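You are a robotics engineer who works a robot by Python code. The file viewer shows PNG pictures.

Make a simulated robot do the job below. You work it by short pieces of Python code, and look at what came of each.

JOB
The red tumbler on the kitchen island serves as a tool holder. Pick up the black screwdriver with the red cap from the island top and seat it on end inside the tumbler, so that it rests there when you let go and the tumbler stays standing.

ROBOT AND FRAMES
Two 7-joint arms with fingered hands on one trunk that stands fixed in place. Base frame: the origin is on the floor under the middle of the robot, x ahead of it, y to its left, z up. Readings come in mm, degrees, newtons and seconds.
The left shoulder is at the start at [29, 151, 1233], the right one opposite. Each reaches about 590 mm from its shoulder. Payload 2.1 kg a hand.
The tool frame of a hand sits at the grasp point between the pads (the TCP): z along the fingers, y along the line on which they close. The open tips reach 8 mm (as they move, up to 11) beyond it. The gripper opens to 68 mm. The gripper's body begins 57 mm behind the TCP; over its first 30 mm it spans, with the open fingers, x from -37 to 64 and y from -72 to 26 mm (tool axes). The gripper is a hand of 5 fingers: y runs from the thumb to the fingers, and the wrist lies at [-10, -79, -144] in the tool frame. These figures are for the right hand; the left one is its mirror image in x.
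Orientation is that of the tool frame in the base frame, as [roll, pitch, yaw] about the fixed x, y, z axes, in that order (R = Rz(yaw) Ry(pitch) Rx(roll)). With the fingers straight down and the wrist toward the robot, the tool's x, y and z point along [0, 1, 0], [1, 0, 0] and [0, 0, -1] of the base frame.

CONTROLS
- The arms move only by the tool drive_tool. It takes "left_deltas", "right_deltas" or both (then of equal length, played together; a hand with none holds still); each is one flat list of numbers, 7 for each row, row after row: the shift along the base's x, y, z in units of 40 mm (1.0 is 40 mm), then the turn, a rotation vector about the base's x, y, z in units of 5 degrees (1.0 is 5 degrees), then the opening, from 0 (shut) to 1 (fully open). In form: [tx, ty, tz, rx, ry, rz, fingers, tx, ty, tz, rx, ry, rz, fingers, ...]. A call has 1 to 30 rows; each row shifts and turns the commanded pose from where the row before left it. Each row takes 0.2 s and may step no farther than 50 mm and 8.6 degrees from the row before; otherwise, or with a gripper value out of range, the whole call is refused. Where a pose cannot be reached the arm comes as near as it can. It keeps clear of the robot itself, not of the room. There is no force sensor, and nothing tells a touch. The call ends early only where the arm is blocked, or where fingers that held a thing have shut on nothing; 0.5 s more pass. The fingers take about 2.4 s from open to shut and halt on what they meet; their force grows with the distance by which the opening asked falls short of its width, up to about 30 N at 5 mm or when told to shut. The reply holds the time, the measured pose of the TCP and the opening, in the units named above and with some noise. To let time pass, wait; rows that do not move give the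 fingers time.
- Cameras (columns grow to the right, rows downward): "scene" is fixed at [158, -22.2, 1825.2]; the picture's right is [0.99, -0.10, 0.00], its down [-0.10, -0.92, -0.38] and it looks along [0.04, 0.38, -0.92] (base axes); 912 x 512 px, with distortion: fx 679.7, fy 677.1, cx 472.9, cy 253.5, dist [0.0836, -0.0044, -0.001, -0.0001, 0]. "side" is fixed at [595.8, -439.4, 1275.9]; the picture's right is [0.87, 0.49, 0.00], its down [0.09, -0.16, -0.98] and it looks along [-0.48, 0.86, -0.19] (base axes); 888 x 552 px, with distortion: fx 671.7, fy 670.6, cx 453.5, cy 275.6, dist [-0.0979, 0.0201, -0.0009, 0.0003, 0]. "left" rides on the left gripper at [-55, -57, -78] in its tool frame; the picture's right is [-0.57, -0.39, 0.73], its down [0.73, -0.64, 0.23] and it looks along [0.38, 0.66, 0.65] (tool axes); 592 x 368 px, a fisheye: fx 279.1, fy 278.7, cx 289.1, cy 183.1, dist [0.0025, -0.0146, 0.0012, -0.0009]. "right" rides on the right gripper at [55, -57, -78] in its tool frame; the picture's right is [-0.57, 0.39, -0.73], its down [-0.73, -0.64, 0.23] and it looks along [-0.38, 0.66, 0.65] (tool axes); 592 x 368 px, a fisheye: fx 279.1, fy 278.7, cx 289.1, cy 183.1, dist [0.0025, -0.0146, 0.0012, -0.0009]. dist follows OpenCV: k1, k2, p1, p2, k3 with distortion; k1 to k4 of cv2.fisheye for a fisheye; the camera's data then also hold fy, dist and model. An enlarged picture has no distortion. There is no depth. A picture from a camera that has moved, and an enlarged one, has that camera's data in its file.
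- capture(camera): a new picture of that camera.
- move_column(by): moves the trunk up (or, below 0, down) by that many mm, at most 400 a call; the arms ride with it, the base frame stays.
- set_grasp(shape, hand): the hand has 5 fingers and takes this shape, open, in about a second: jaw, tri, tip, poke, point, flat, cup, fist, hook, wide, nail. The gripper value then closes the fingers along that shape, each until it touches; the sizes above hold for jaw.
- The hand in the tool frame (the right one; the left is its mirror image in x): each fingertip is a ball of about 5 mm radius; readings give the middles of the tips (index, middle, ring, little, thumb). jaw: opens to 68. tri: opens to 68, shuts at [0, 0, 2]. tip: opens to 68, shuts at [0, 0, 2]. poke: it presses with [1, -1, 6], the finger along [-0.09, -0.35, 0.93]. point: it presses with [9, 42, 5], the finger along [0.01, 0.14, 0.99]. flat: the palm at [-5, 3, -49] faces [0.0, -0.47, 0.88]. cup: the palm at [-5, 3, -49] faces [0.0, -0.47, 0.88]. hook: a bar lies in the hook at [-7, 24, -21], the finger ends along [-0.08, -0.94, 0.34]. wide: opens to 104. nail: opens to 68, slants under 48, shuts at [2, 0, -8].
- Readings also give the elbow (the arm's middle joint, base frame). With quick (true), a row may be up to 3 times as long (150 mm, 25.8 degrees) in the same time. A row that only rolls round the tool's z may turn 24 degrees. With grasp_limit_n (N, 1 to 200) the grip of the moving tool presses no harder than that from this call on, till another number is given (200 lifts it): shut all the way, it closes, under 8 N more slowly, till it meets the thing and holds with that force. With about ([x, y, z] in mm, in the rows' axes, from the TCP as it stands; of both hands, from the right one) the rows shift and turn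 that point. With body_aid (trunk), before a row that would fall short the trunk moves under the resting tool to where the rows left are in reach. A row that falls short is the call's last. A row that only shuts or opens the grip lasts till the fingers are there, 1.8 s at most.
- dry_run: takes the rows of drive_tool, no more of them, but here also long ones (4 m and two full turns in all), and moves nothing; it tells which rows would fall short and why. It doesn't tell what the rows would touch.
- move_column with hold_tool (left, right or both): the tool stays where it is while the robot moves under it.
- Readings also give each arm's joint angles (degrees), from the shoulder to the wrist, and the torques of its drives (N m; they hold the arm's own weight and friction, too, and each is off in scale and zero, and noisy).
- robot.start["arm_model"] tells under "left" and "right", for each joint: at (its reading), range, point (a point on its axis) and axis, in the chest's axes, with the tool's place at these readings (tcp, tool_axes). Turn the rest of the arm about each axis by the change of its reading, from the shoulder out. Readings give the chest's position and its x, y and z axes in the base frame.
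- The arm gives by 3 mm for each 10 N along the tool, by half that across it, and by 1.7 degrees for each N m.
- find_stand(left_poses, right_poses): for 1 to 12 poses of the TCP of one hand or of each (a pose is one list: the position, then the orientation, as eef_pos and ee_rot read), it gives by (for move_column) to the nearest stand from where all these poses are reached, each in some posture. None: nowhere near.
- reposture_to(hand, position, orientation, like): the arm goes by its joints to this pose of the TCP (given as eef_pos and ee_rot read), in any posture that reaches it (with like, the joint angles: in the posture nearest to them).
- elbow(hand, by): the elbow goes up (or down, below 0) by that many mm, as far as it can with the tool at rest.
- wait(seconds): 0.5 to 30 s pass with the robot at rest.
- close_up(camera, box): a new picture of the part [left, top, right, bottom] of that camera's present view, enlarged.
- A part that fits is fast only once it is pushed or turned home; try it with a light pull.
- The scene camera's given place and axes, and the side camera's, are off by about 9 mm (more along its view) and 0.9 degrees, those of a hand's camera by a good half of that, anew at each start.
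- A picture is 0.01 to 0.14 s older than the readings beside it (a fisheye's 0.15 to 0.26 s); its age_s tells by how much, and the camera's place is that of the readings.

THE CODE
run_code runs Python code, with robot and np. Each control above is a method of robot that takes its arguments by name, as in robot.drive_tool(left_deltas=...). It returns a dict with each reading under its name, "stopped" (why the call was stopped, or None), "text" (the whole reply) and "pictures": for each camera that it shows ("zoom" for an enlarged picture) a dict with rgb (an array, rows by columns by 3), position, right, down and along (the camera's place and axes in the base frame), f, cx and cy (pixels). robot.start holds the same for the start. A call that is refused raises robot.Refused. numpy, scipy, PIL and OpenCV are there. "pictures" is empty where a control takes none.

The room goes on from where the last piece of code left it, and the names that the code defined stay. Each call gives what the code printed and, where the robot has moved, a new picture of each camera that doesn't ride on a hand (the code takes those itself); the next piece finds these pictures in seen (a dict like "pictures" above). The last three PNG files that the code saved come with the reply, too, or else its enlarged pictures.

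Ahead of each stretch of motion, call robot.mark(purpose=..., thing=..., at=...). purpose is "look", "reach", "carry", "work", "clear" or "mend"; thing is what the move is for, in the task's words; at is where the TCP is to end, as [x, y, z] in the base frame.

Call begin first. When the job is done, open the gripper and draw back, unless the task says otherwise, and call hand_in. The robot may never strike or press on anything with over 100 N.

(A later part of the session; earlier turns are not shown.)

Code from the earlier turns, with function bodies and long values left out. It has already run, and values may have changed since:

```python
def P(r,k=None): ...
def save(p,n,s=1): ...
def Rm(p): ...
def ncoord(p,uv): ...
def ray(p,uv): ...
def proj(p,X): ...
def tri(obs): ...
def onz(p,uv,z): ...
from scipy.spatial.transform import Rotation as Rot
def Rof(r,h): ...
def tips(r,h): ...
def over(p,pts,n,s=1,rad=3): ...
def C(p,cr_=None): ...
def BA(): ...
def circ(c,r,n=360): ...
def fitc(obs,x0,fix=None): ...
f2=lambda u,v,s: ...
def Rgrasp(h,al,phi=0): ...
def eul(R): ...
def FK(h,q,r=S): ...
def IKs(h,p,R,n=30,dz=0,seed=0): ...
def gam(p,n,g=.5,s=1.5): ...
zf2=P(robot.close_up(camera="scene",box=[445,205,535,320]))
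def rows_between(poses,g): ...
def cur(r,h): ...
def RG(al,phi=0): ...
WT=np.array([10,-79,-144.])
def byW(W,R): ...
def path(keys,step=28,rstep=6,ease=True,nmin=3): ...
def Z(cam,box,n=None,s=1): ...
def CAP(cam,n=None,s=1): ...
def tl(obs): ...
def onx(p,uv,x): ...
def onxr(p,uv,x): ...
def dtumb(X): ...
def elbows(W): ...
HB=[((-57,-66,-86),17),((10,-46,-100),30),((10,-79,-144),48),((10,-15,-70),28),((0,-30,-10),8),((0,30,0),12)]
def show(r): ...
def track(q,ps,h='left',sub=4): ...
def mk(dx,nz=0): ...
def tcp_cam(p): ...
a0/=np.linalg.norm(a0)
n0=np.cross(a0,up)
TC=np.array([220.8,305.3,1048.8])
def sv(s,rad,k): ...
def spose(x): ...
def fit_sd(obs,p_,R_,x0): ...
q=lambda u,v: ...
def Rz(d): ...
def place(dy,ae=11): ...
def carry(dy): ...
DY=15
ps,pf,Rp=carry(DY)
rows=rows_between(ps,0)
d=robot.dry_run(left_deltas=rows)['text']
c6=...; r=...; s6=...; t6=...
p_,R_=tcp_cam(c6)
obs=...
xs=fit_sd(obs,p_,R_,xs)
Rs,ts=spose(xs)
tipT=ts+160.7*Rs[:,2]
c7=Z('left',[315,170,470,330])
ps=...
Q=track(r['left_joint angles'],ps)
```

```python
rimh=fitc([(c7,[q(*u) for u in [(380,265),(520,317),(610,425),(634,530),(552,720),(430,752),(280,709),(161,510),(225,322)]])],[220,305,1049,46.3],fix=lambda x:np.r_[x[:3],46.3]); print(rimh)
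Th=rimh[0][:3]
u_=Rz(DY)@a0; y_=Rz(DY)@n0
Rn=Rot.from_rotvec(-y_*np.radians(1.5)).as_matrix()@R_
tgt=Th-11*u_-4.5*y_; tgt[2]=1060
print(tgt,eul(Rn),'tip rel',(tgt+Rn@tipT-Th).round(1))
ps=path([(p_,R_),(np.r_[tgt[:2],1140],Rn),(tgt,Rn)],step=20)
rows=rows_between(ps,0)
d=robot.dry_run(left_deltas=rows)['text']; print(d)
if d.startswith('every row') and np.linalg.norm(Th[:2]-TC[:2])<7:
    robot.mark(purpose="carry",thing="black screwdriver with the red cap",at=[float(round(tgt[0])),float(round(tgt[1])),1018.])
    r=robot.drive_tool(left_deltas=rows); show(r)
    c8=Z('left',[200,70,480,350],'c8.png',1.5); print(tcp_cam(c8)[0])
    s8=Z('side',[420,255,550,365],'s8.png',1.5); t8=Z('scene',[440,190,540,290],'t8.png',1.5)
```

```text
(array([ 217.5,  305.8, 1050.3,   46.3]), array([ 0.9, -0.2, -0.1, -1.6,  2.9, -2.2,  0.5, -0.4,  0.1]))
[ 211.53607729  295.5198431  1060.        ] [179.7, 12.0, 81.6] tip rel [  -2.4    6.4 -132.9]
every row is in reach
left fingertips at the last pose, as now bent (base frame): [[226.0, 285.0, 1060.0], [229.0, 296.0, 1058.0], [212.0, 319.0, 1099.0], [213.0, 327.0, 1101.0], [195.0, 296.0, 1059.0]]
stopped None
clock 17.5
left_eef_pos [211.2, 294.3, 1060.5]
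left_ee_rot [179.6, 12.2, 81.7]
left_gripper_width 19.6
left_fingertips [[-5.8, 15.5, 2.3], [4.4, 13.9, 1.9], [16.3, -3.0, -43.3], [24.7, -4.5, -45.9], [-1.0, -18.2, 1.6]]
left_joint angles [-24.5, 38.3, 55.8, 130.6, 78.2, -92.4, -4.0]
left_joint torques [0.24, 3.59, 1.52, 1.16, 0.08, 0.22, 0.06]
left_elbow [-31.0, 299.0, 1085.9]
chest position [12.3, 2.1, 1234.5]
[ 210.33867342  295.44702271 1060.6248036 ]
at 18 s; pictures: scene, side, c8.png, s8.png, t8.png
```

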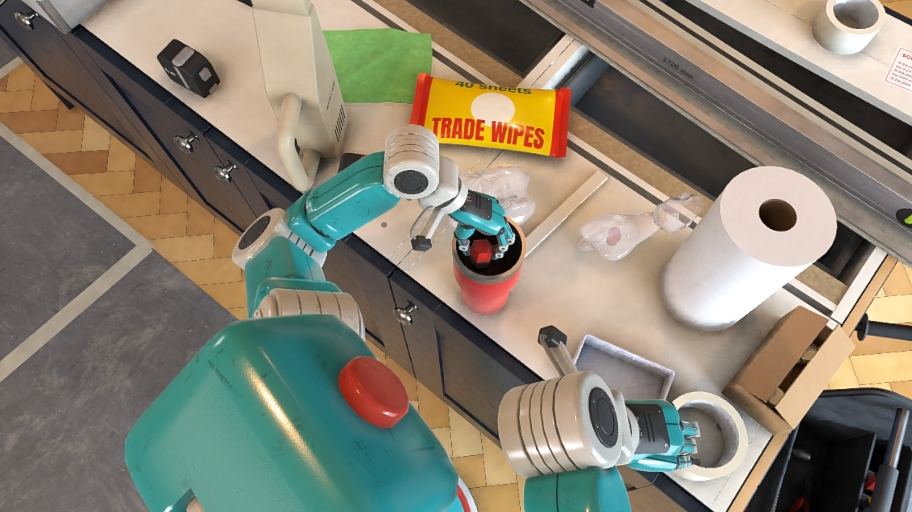

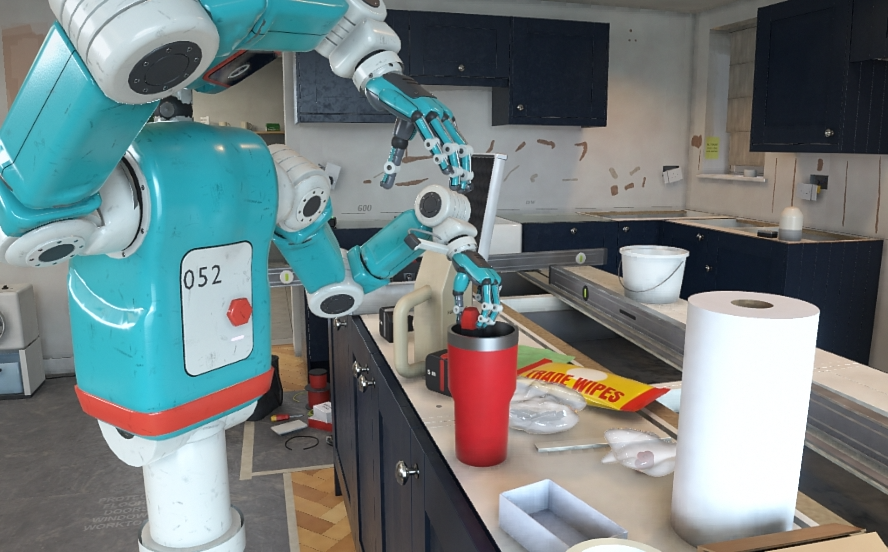

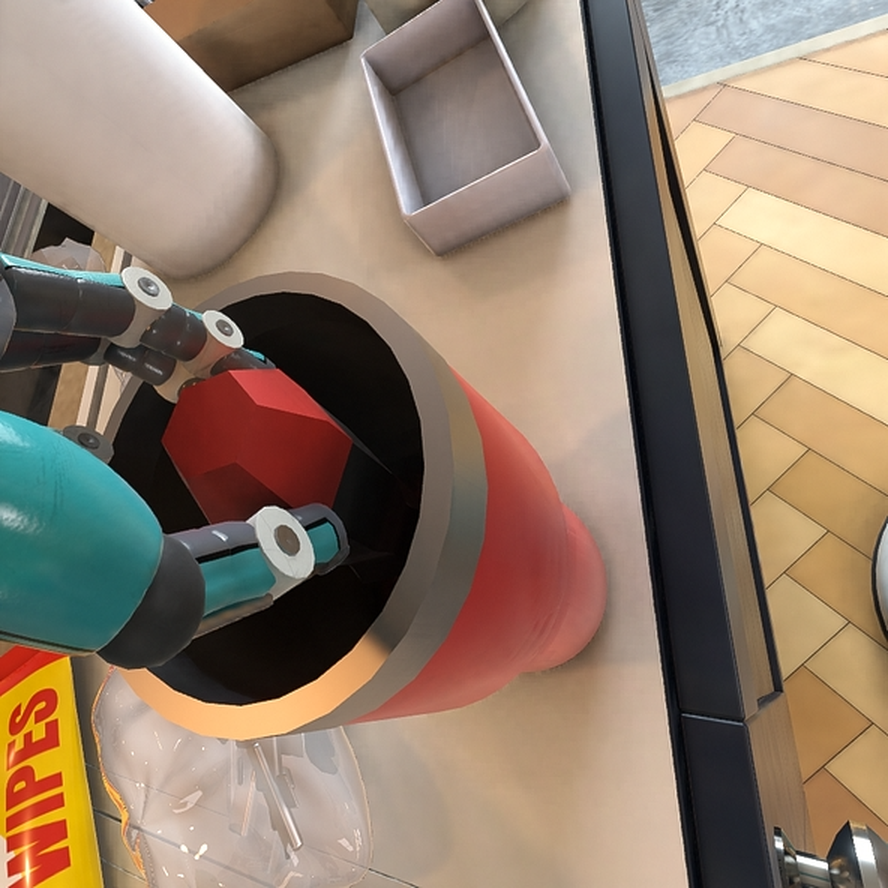

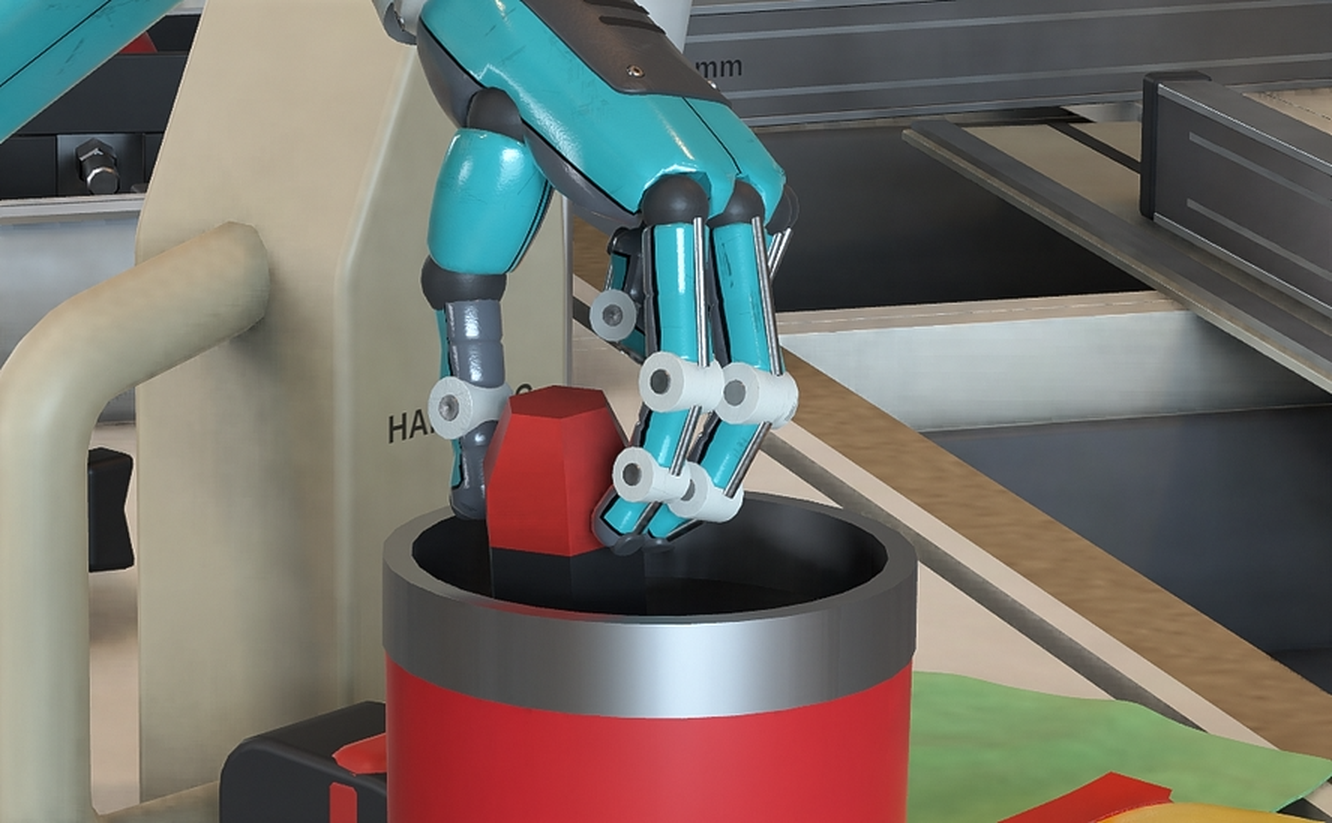

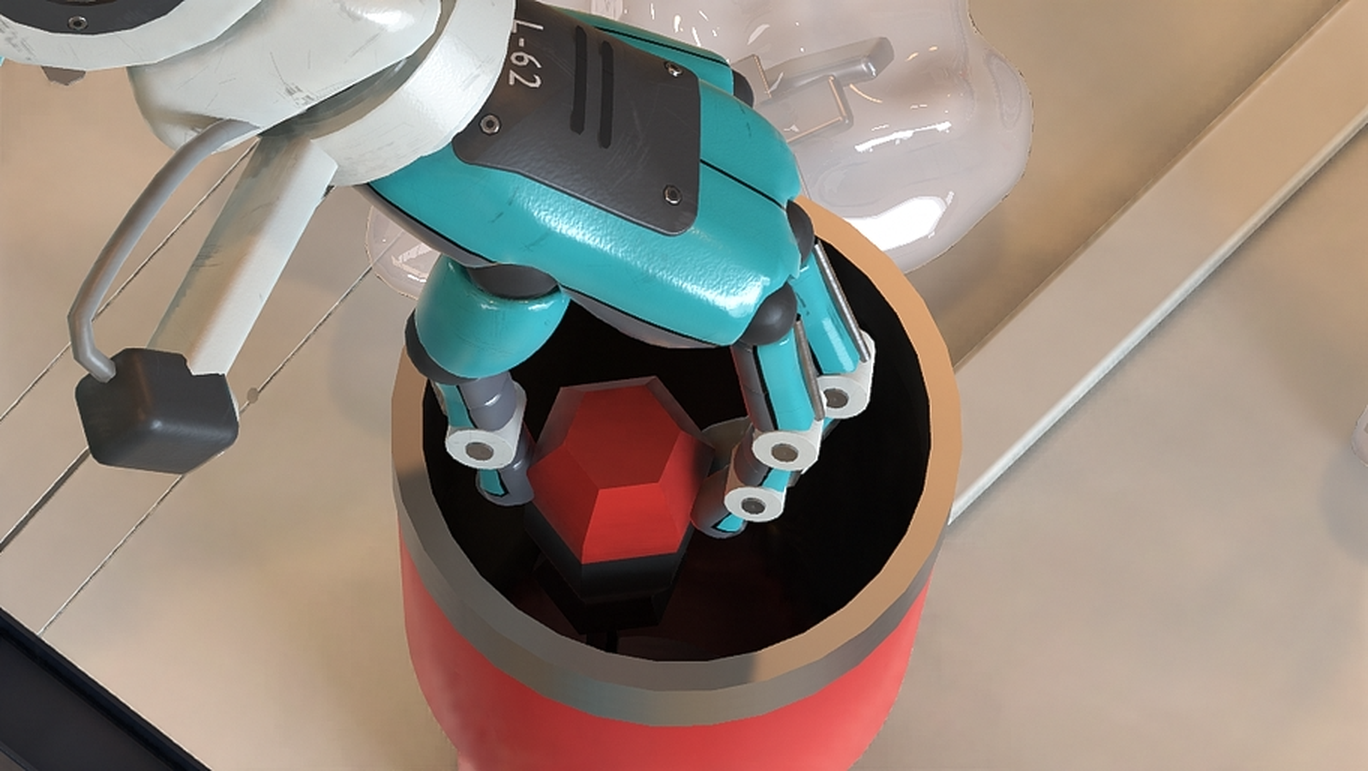

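```python
p_,R_=tcp_cam(c8)
rimf=fitc([(s8,[q(*u) for u in [(384,553),(917,555),(650,623),(500,611),(800,612),(800,501)]]),(t8,[q(*u) for u in [(391,430),(961,430),(680,691),(905,272),(480,620),(880,614)]])],[220,305,1049,46.3]); print(rimf)
rimh=fitc([(c8,[q(*u) for u in [(295,271),(390,313),(447,408),(453,490),(390,652),(250,739),(150,708)]])],[220,305,1049,46.3],fix=lambda x:np.r_[x[:3],46.3]); print(rimh,'tcp rel',p_-rimh[0][:3])
Tf=rimf[0][:3]
J={}
for n,a,b in [('iP',(659,381),(785,453)),('iD',(631,474),(754,506)),('mP',(733,393),(835,398)),('tI',(448,408),(478,450)),('iM',(675,207),(762,312)),('tM',(463,278),(457,338)),('cap',(558,401),(622,432))]:
    X,e=tri([(C(s8),q(*a)),(C(t8),q(*b))]); J[n]=X-Tf; print(n,J[n].round(1),(R_.T@(X-p_)).round(1),e)
xT=R_[:,0]; yT=R_[:,1]
off=J['cap']-R_@ts; print('tcp rel (fixed cams)',off.round(1))
# spheres of the hand, fingers opened 5 mm a side
sph=[(J['iP']+5.5*xT+3*yT,6.5),(J['iD']+5.5*xT+4*yT,6.5),(J['mP']+5.5*xT+3*yT,6.5),(J['tI']+6*xT-4*yT,7),(J['tM']-2*yT,8),(off+R_@[-1,-23,1.6],6),(off+R_@[-6,20.5,2],6),
     (off+R_@[31,8,-31],6.5),(off+R_@[27,-5,-33],6),(off+R_@[18,12,-24],6.5),(off+R_@[31,9,-40],6)]
best=[]
for dx in np.arange(-6,10,.5):
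  for dy in np.arange(-6,8,.5):
    c=[40.7-np.hypot(s[0]+dx,s[1]+dy)-rad for s,rad in sph]; best.append((min(c),dx,dy,np.round(c,1)))
print(max(best,key=lambda b:b[0]))
print('tip rel rim',(off+R_@tipT).round(1),'floor rel',875.1-1048.8)
print('floor',fitc([(c7,[q(*u) for u in [(452,535),(470,478),(540,442),(490,612),(540,648)]]),(zf2,[f2(*u,1.5) for u in [(645,453),(612,456),(690,461),(710,469)]])],[220,300,885,30]))
```

```text
(array([ 221. ,  305.2, 1049.3,   46.2]), array([ 0.3, -0.3, -0.8,  0.6, -1.3, -2. , -0.9, -0.1, -0.2,  1.7,  1.2,
       -0.5]))
(array([ 220.8,  306.8, 1049.1,   46.3]), array([ 0.8, -1.9,  1.1,  0.9, -0.9,  0.1,  0.1])) tcp rel [-10.46132658 -11.35297729  11.5248036 ]
iP [ 12.7 -22.3  36.4] [-14.1  25.1 -22.5] [0.2, 0.2]
iD [  8.5 -24.   20.2] [-12.9  21.1  -6.2] [0.3, 0.3]
mP [ 21.9 -12.7  33.4] [ -2.9  32.8 -21.8] [0.3, 0.3]
tI [-33.6 -11.6  24. ] [ -7.7 -22.4 -11.4] [0.2, 0.2]
iM [  9.4 -10.4  63.6] [ -8.8  20.2 -51.5] [0.1, 0.1]
tM [-35.9  -1.8  45.1] [ -3.1 -25.9 -34. ] [0.4, 0.4]
cap [-11.2 -12.7  28.1] [ -6.5  -0.  -15.8] [0.3, 0.3]
tcp rel (fixed cams) [-10.4 -11.4  11.1]
(np.float64(1.4671469021177685), np.float64(7.0), np.float64(5.5), array([ 7.9,  9.7,  1.5,  4. ,  1.6,  8.1, 12.7,  3.2,  6.6, 15.3,  1.6]))
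tip rel rim [  -6.9    4.8 -131.6] floor rel -173.69999999999993
floor (array([217.6, 305. , 879. ,  29.8]), array([-1.4, -2.4,  0.7, -1.6,  1.5, -0.5, -1.9,  1.7,  3.2]))
at 18 s; pictures: none, as the robot has not moved
```

```python
dxy=np.array([6.0,3.5,0])
ps=[(p_+k*dxy-[0,0,h],R_) for k,h in [(0,0),(.5,4),(.9,11),(1,19),(1,27),(1,33),(1,37.5),(1,40),(1,42)]]
rows=rows_between(ps,0)
d=robot.dry_run(left_deltas=rows)['text']; print(d)
if d.startswith('every row'):
    robot.mark(purpose="carry",thing="black screwdriver with the red cap",at=[float(x) for x in ps[-1][0].round(0)])
    r=robot.drive_tool(left_deltas=rows); show(r); print(ps[-1][0])
    c9=Z('left',[200,70,480,350],'c9.png',1.5); print(tcp_cam(c9)[0])
    s9=Z('side',[420,255,550,365],'s9.png',1.5); t9=Z('scene',[440,190,540,290],'t9.png',1.5)
```

```text
every row is in reach
left fingertips at the last pose, as now bent (base frame): [[232.0, 289.0, 1018.0], [233.0, 299.0, 1016.0], [218.0, 322.0, 1057.0], [219.0, 331.0, 1059.0], [200.0, 298.0, 1017.0]]
stopped None
clock 19.4
left_eef_pos [217.9, 296.4, 1017.5]
left_ee_rot [179.6, 12.2, 81.7]
left_gripper_width 19.6
left_fingertips [[-5.8, 15.5, 2.3], [4.4, 13.9, 1.9], [16.3, -3.0, -43.3], [24.7, -4.5, -45.9], [-1.0, -18.2, 1.6]]
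left_joint angles [-25.5, 34.1, 48.4, 125.4, 71.8, -85.2, -11.4]
left_joint torques [0.22, 3.31, 1.54, 1.43, 0.11, 0.24, 0.0]
left_elbow [-36.3, 289.9, 1074.9]
chest position [12.3, 2.0, 1234.5]
[ 216.33867342  298.94702271 1018.6248036 ]
[ 218.74506412  296.63915223 1017.59425468]
at 19 s; pictures: scene, side, c9.png, s9.png, t9.png
```

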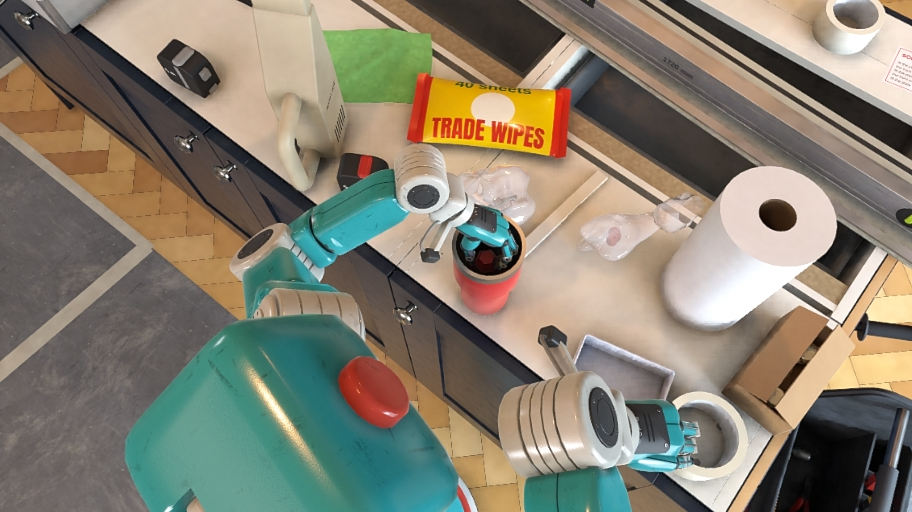

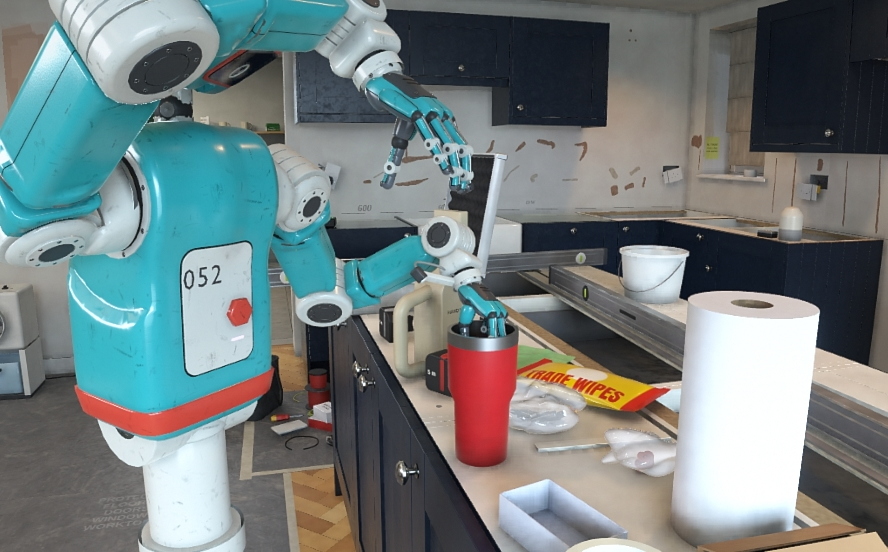

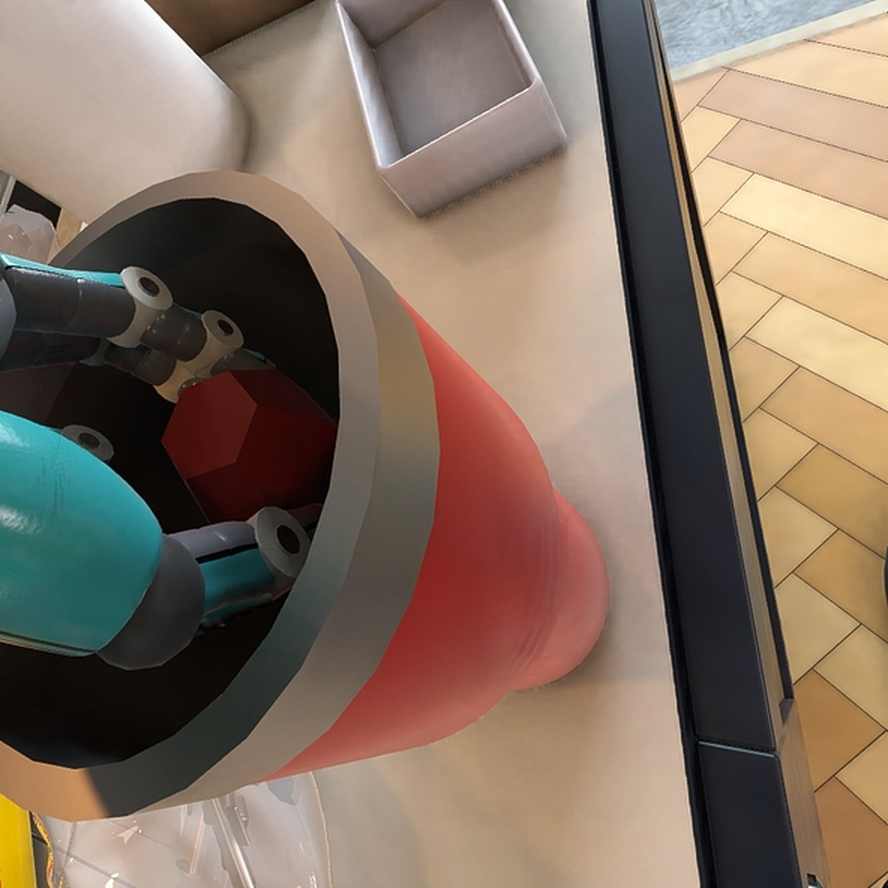

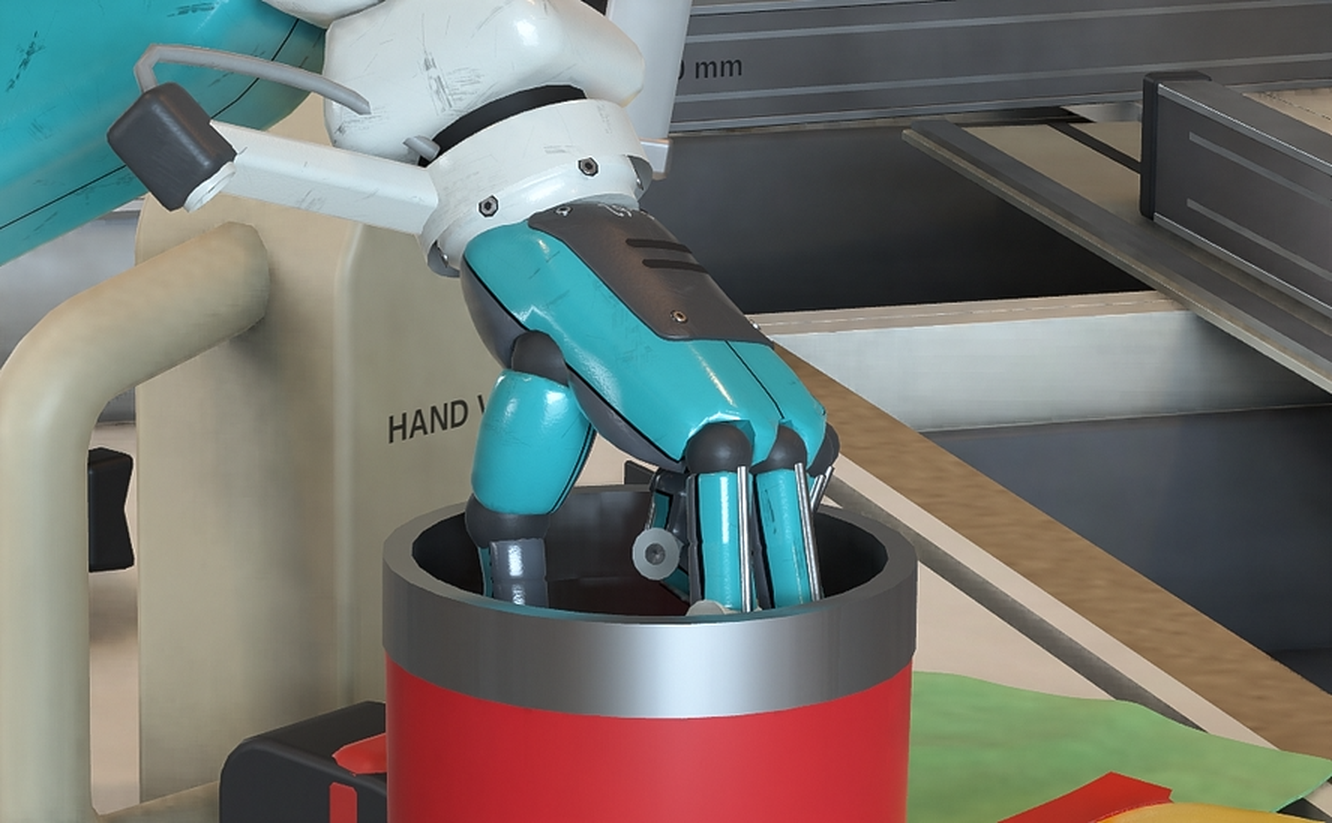

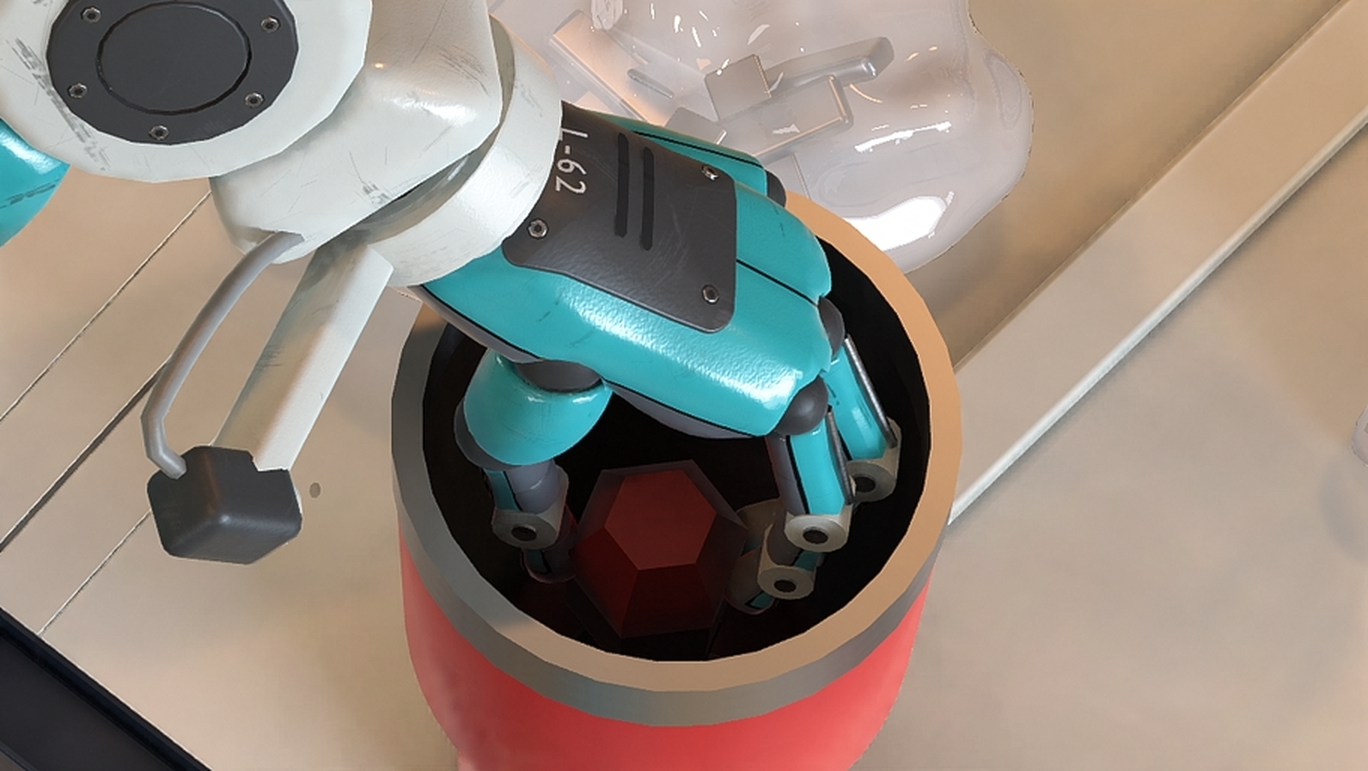

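```python
robot.mark(purpose="clear",thing="black screwdriver with the red cap",at=[226.,299.,1170.])
rows=[-1.5/40,1.0/40,-0.5/40,0,0,0,.47]+[0,0,0,0,0,0,.47]
r=robot.drive_tool(left_deltas=rows); show(r)
c10=Z('left',[200,70,480,350]); gam(c10,'c10.png',.7); print(tcp_cam(c10)[0])
s10=Z('side',[420,255,550,365],'s10.png',1.5); t10=Z('scene',[440,190,540,290]); gam(t10,'t10.png',.7)
```

```text
stopped None
clock 20.3
left_eef_pos [216.9, 297.7, 1017.4]
left_ee_rot [179.6, 12.2, 81.7]
left_gripper_width 34.6
left_fingertips [[-6.3, 20.6, 3.1], [4.3, 21.6, 1.7], [15.5, -5.2, -41.1], [24.2, -4.1, -43.8], [0.3, -23.6, 1.4]]
left_joint angles [-25.6, 34.1, 48.7, 125.1, 72.1, -85.3, -11.8]
left_joint torques [-0.14, 3.1, 1.27, 0.87, -0.03, 0.25, 0.0]
left_elbow [-34.3, 288.9, 1078.5]
chest position [11.4, 1.8, 1234.3]
[ 217.58321078  298.75115246 1017.64849458]
at 20 s; pictures: scene, side, c10.png, s10.png, t10.png
```

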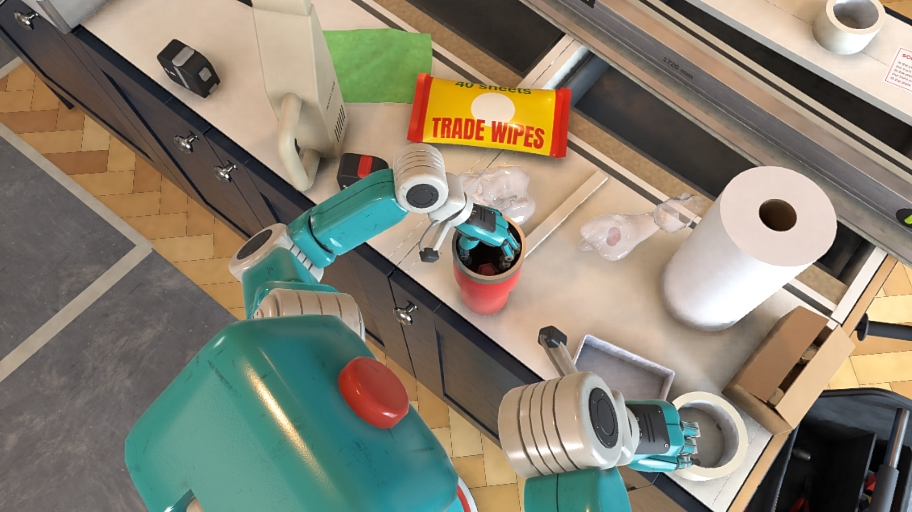

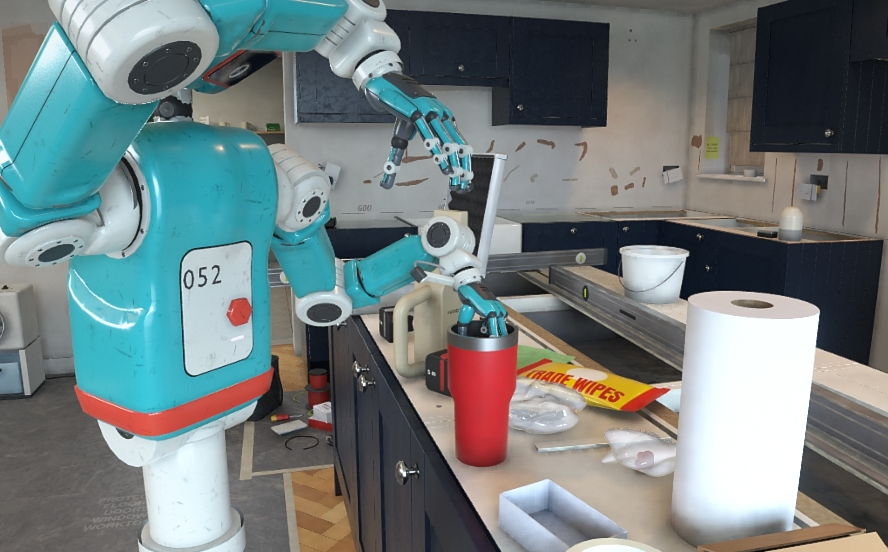

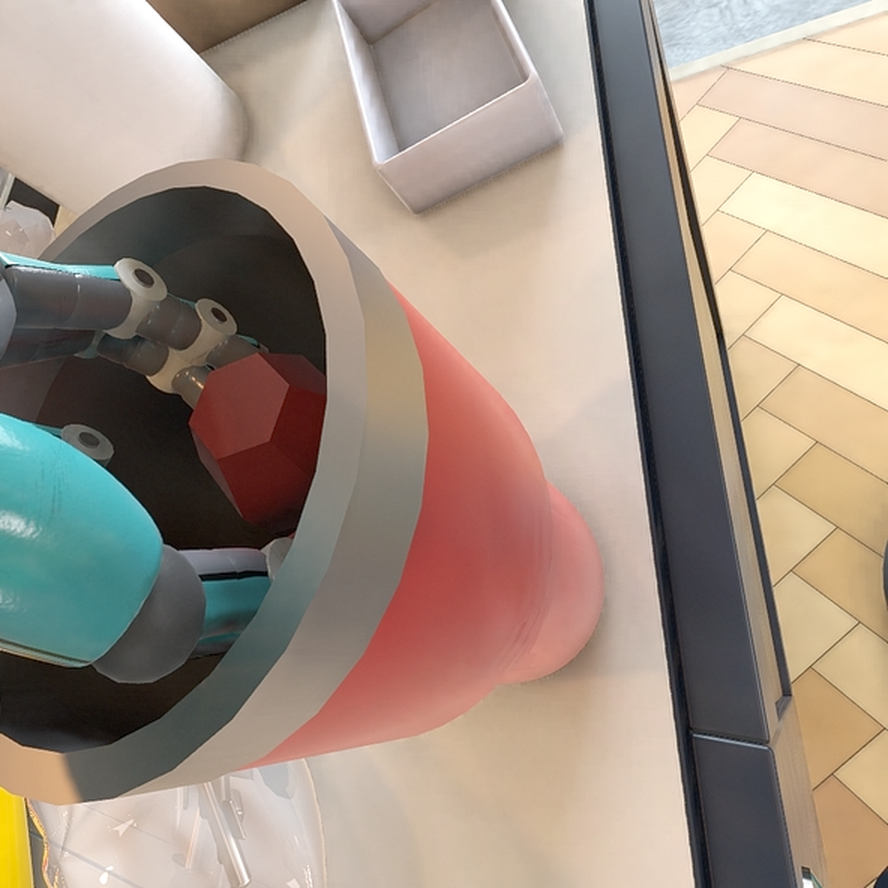

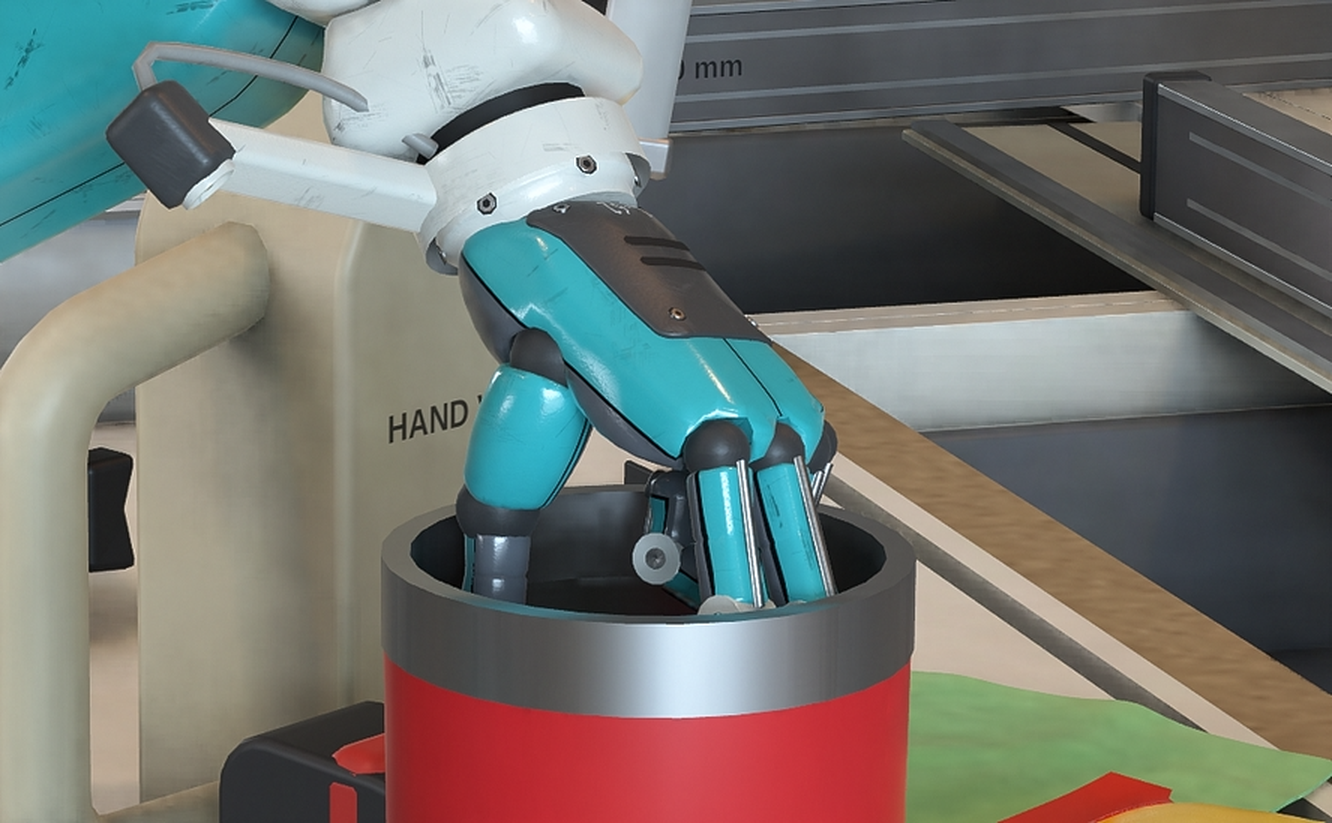

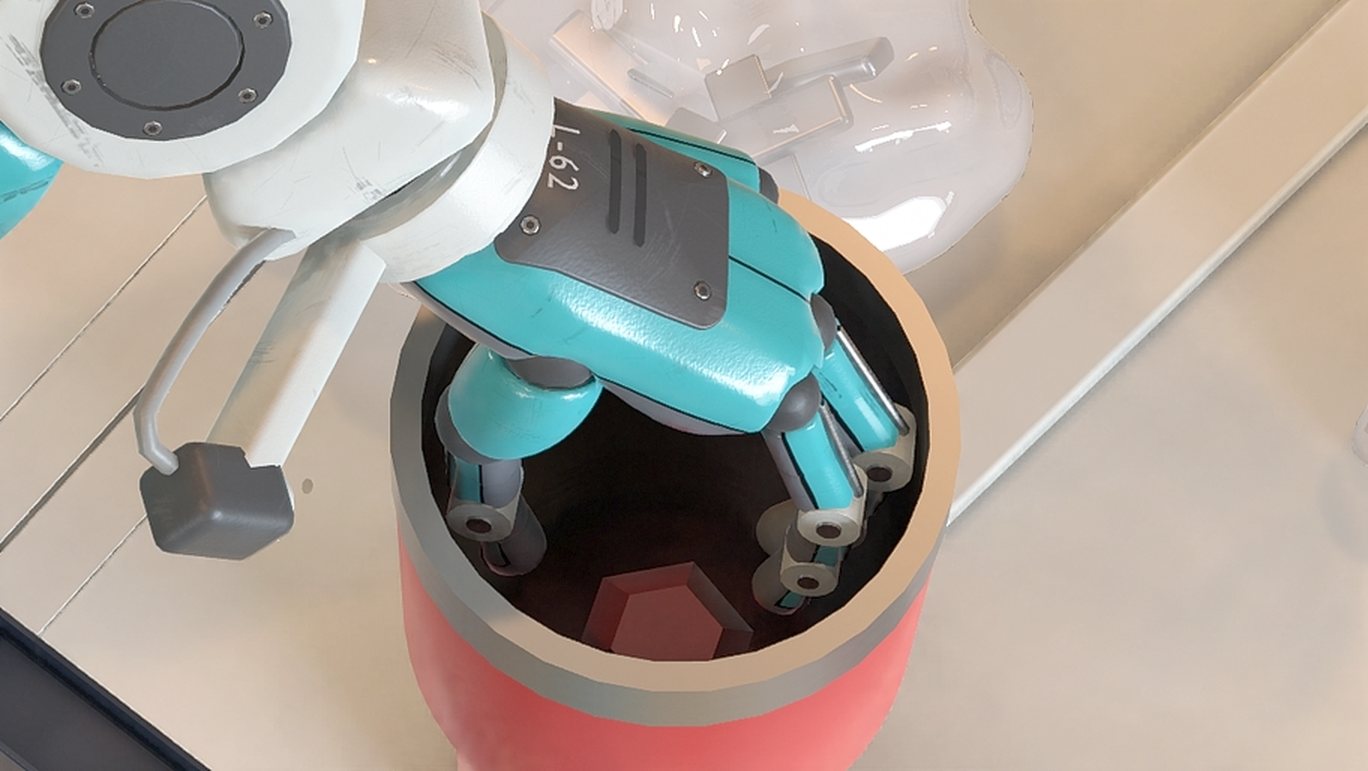

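```python
p_,R_=tcp_cam(c10)
hs=[(0,0),(5,.7),(14,1),(27,1),(43,1),(62,1),(86,2),(112,4),(134,6),(148,8),(153,8.5)]
ps=[(p_+np.array([x,0,h]),R_) for h,x in hs]
rows=rows_between(ps,[.47]*6+[1]*4)
d=robot.dry_run(left_deltas=rows)['text']; print(d)
if d.startswith('every row'):
    robot.mark(purpose="clear",thing="black screwdriver with the red cap",at=[float(x) for x in ps[-1][0].round(0)])
    r=robot.drive_tool(left_deltas=rows); show(r)
    c11=Z('left',[290,140,480,340]); gam(c11,'c11.png',.6)
    s11=Z('side',[435,312,530,475],'s11.png',1.5); t11=Z('scene',[445,205,535,320]); gam(t11,'t11.png',.6)
```

```text
every row is in reach
left fingertips at the last pose, as now bent (base frame): [[245.0, 289.0, 1170.0], [247.0, 300.0, 1168.0], [224.0, 323.0, 1208.0], [226.0, 331.0, 1209.0], [201.0, 301.0, 1169.0]]
stopped stopped in row 2 (left hand): the held thing left the tool; the commanded pose is now the measured one
clock 20.9
left_eef_pos [217.6, 298.2, 1024.7]
left_ee_rot [179.6, 12.2, 81.7]
left_gripper_width 30.3
left_fingertips [[-5.5, 20.7, 3.2], [6.2, 19.8, 2.6], [16.5, -4.9, -38.1], [24.1, -5.6, -41.0], [0.2, -19.5, 1.9]]
left_joint angles [-25.5, 34.8, 49.7, 126.0, 72.9, -86.4, -10.5]
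left_joint torques [0.61, 3.82, 1.29, 0.84, 0.08, 0.12, 0.03]
left_elbow [-39.1, 289.3, 1074.2]
chest position [11.3, 1.9, 1234.3]
at 21 s; pictures: scene, side, c11.png, s11.png, t11.png
```

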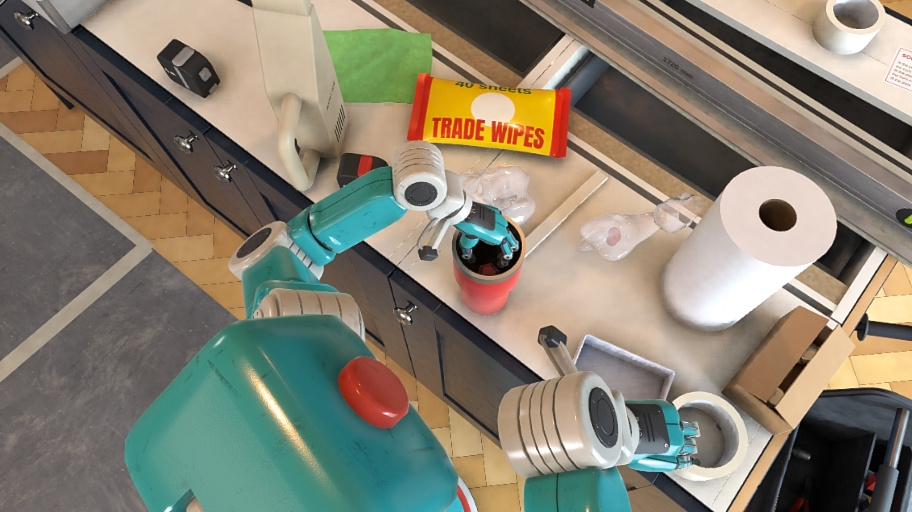

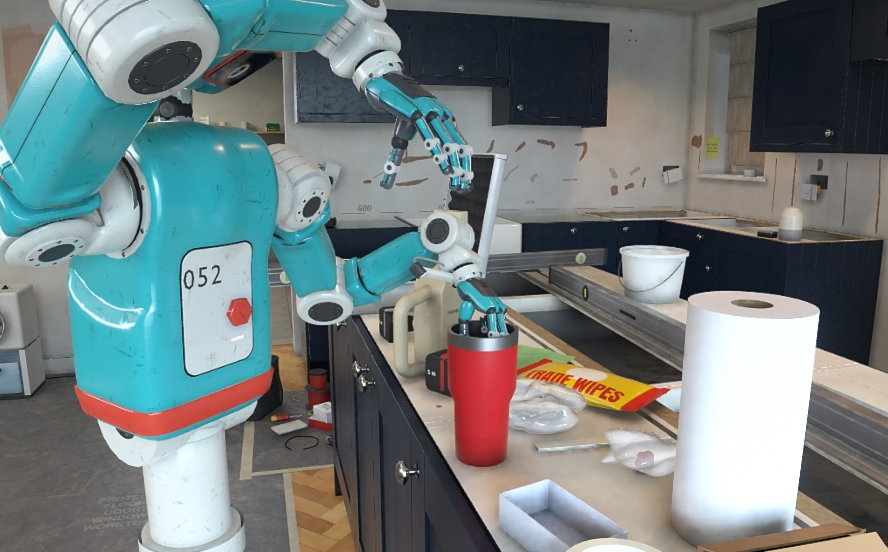

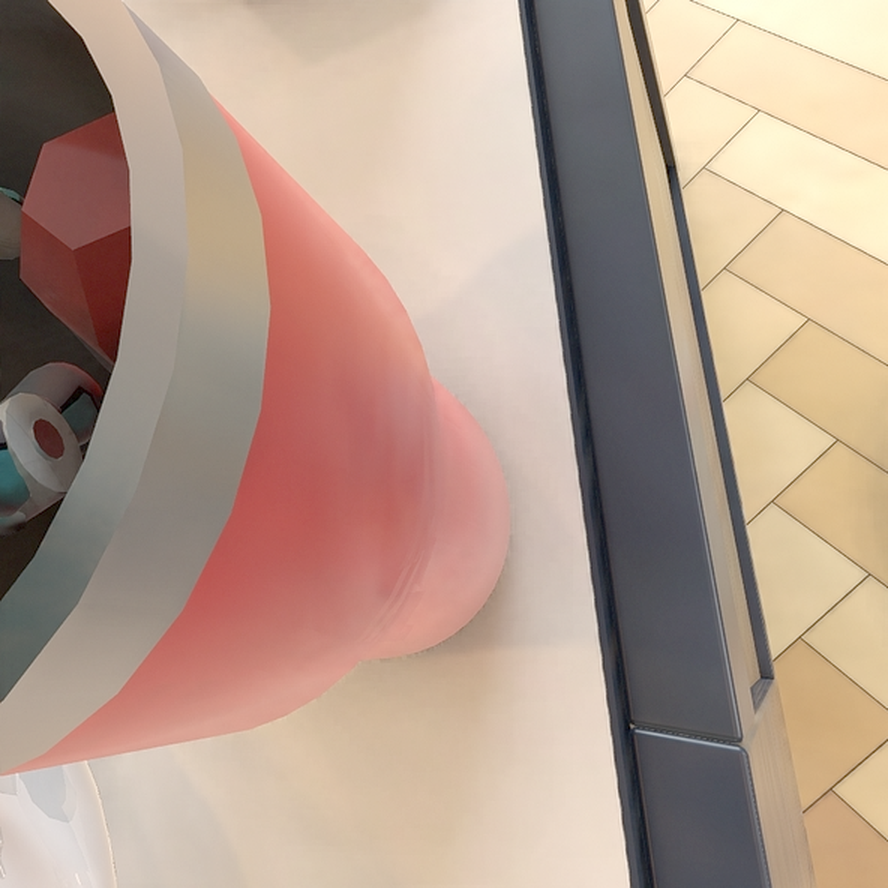

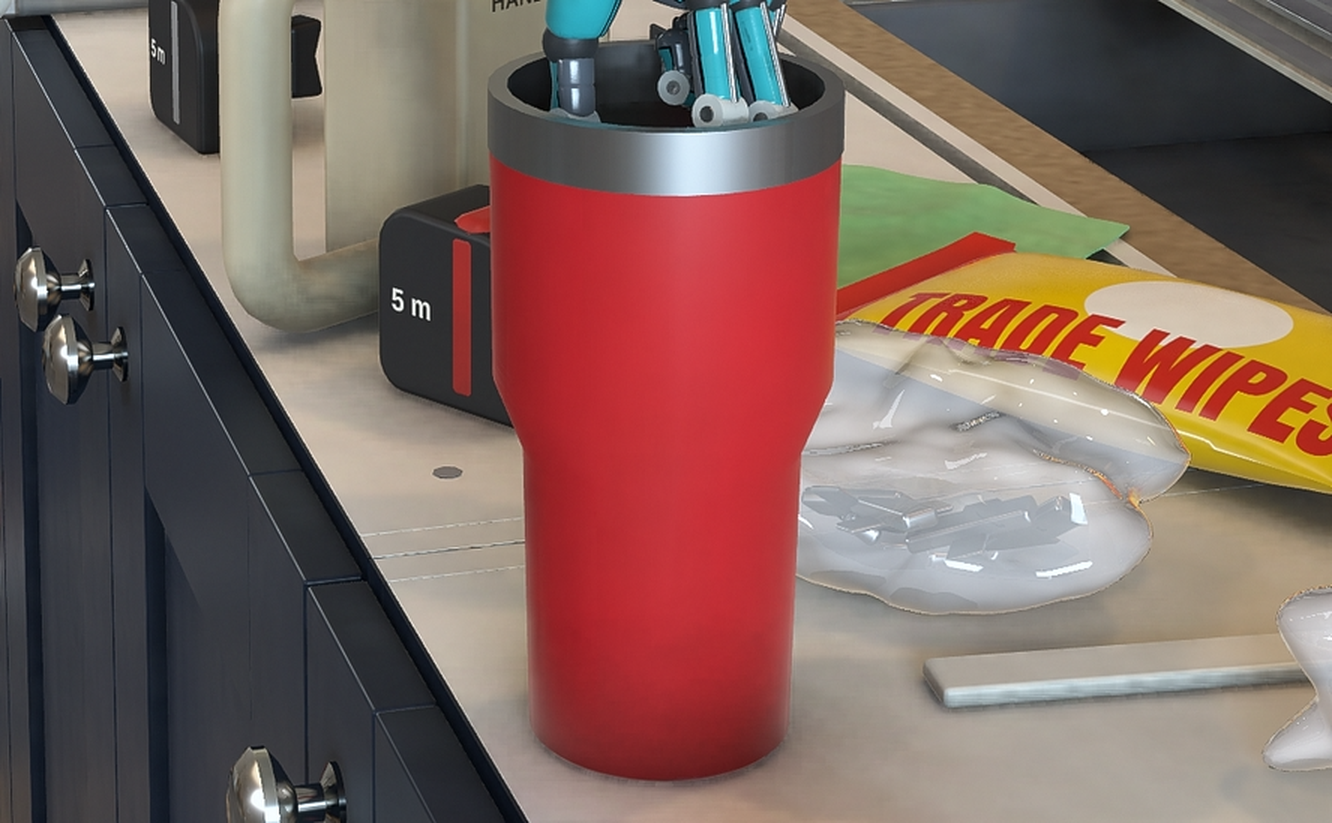

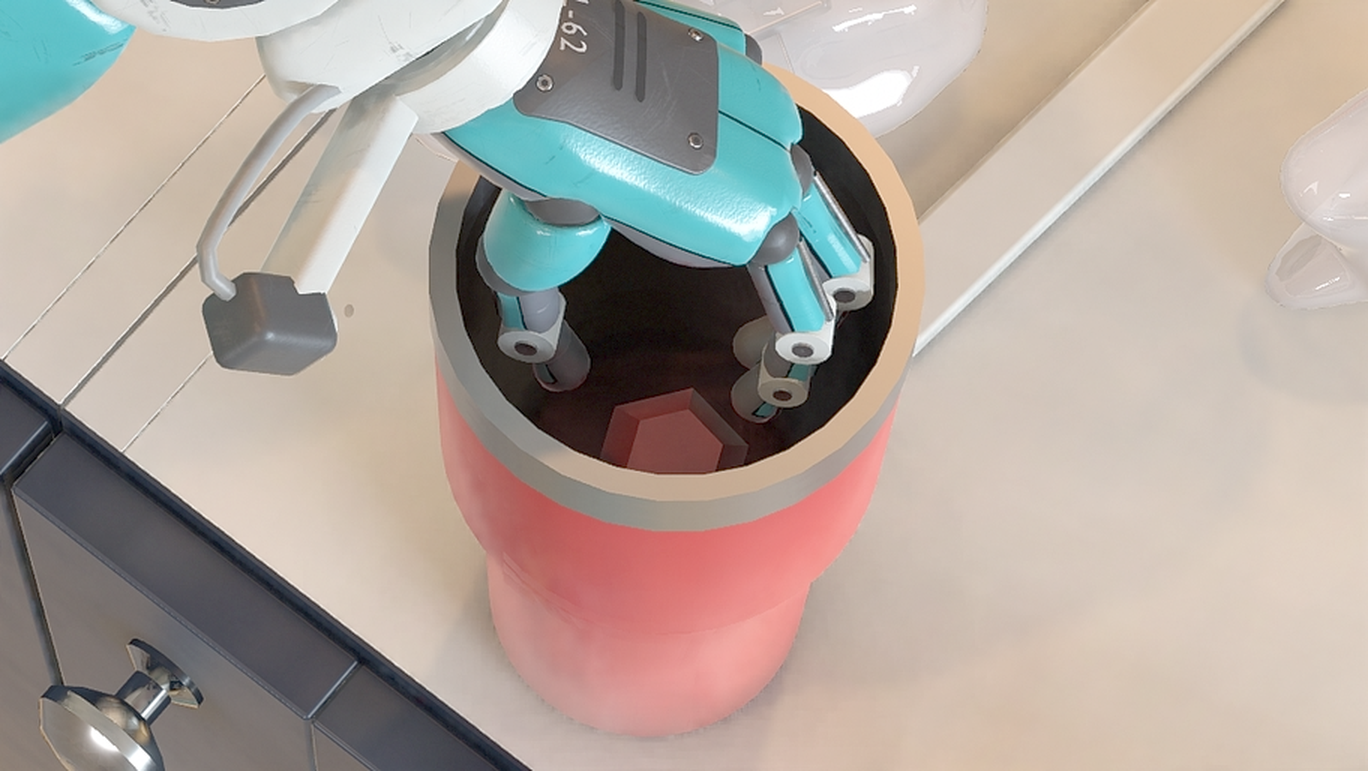

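```python
p_,R_=tcp_cam(c11)
hs=[(0,0),(7,0),(20,0),(36,0),(55,0),(79,1),(105,3),(127,5),(141,7),(146,7.5)]
ps=[(p_+np.array([x,0,h]),R_) for h,x in hs]
rows=rows_between(ps,[.47]*5+[1]*4)
d=robot.dry_run(left_deltas=rows)['text']; print(d)
if d.startswith('every row'):
    robot.mark(purpose="clear",thing="black screwdriver with the red cap",at=[float(x) for x in ps[-1][0].round(0)])
    r=robot.drive_tool(left_deltas=rows); show(r)
    c12=Z('left',[290,140,480,340]); gam(c12,'c12.png',.6)
    s12=Z('side',[435,312,530,475],'s12.png',1.5); t12=Z('scene',[445,205,535,320]); gam(t12,'t12.png',.6)
```

```text
every row is in reach
left fingertips at the last pose, as now bent (base frame): [[243.0, 289.0, 1169.0], [245.0, 300.0, 1166.0], [223.0, 322.0, 1203.0], [223.0, 331.0, 1205.0], [205.0, 300.0, 1168.0]]
stopped None
clock 23.2
left_eef_pos [224.8, 297.5, 1170.6]
left_ee_rot [179.6, 12.2, 81.7]
left_gripper_width 67.5
left_fingertips [[-5.8, 37.3, 2.4], [6.3, 37.4, 3.1], [16.5, -4.9, -38.1], [24.1, -5.6, -41.0], [-0.2, -39.3, 0.8]]
left_joint angles [-13.7, 62.8, 63.0, 124.1, 95.1, -101.9, 13.7]
left_joint torques [1.5, 5.18, 1.24, -0.1, 0.02, 0.28, 0.02]
left_elbow [19.6, 356.2, 1153.9]
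chest position [11.7, 2.3, 1234.3]
at 23 s; pictures: scene, side, c12.png, s12.png, t12.png
```

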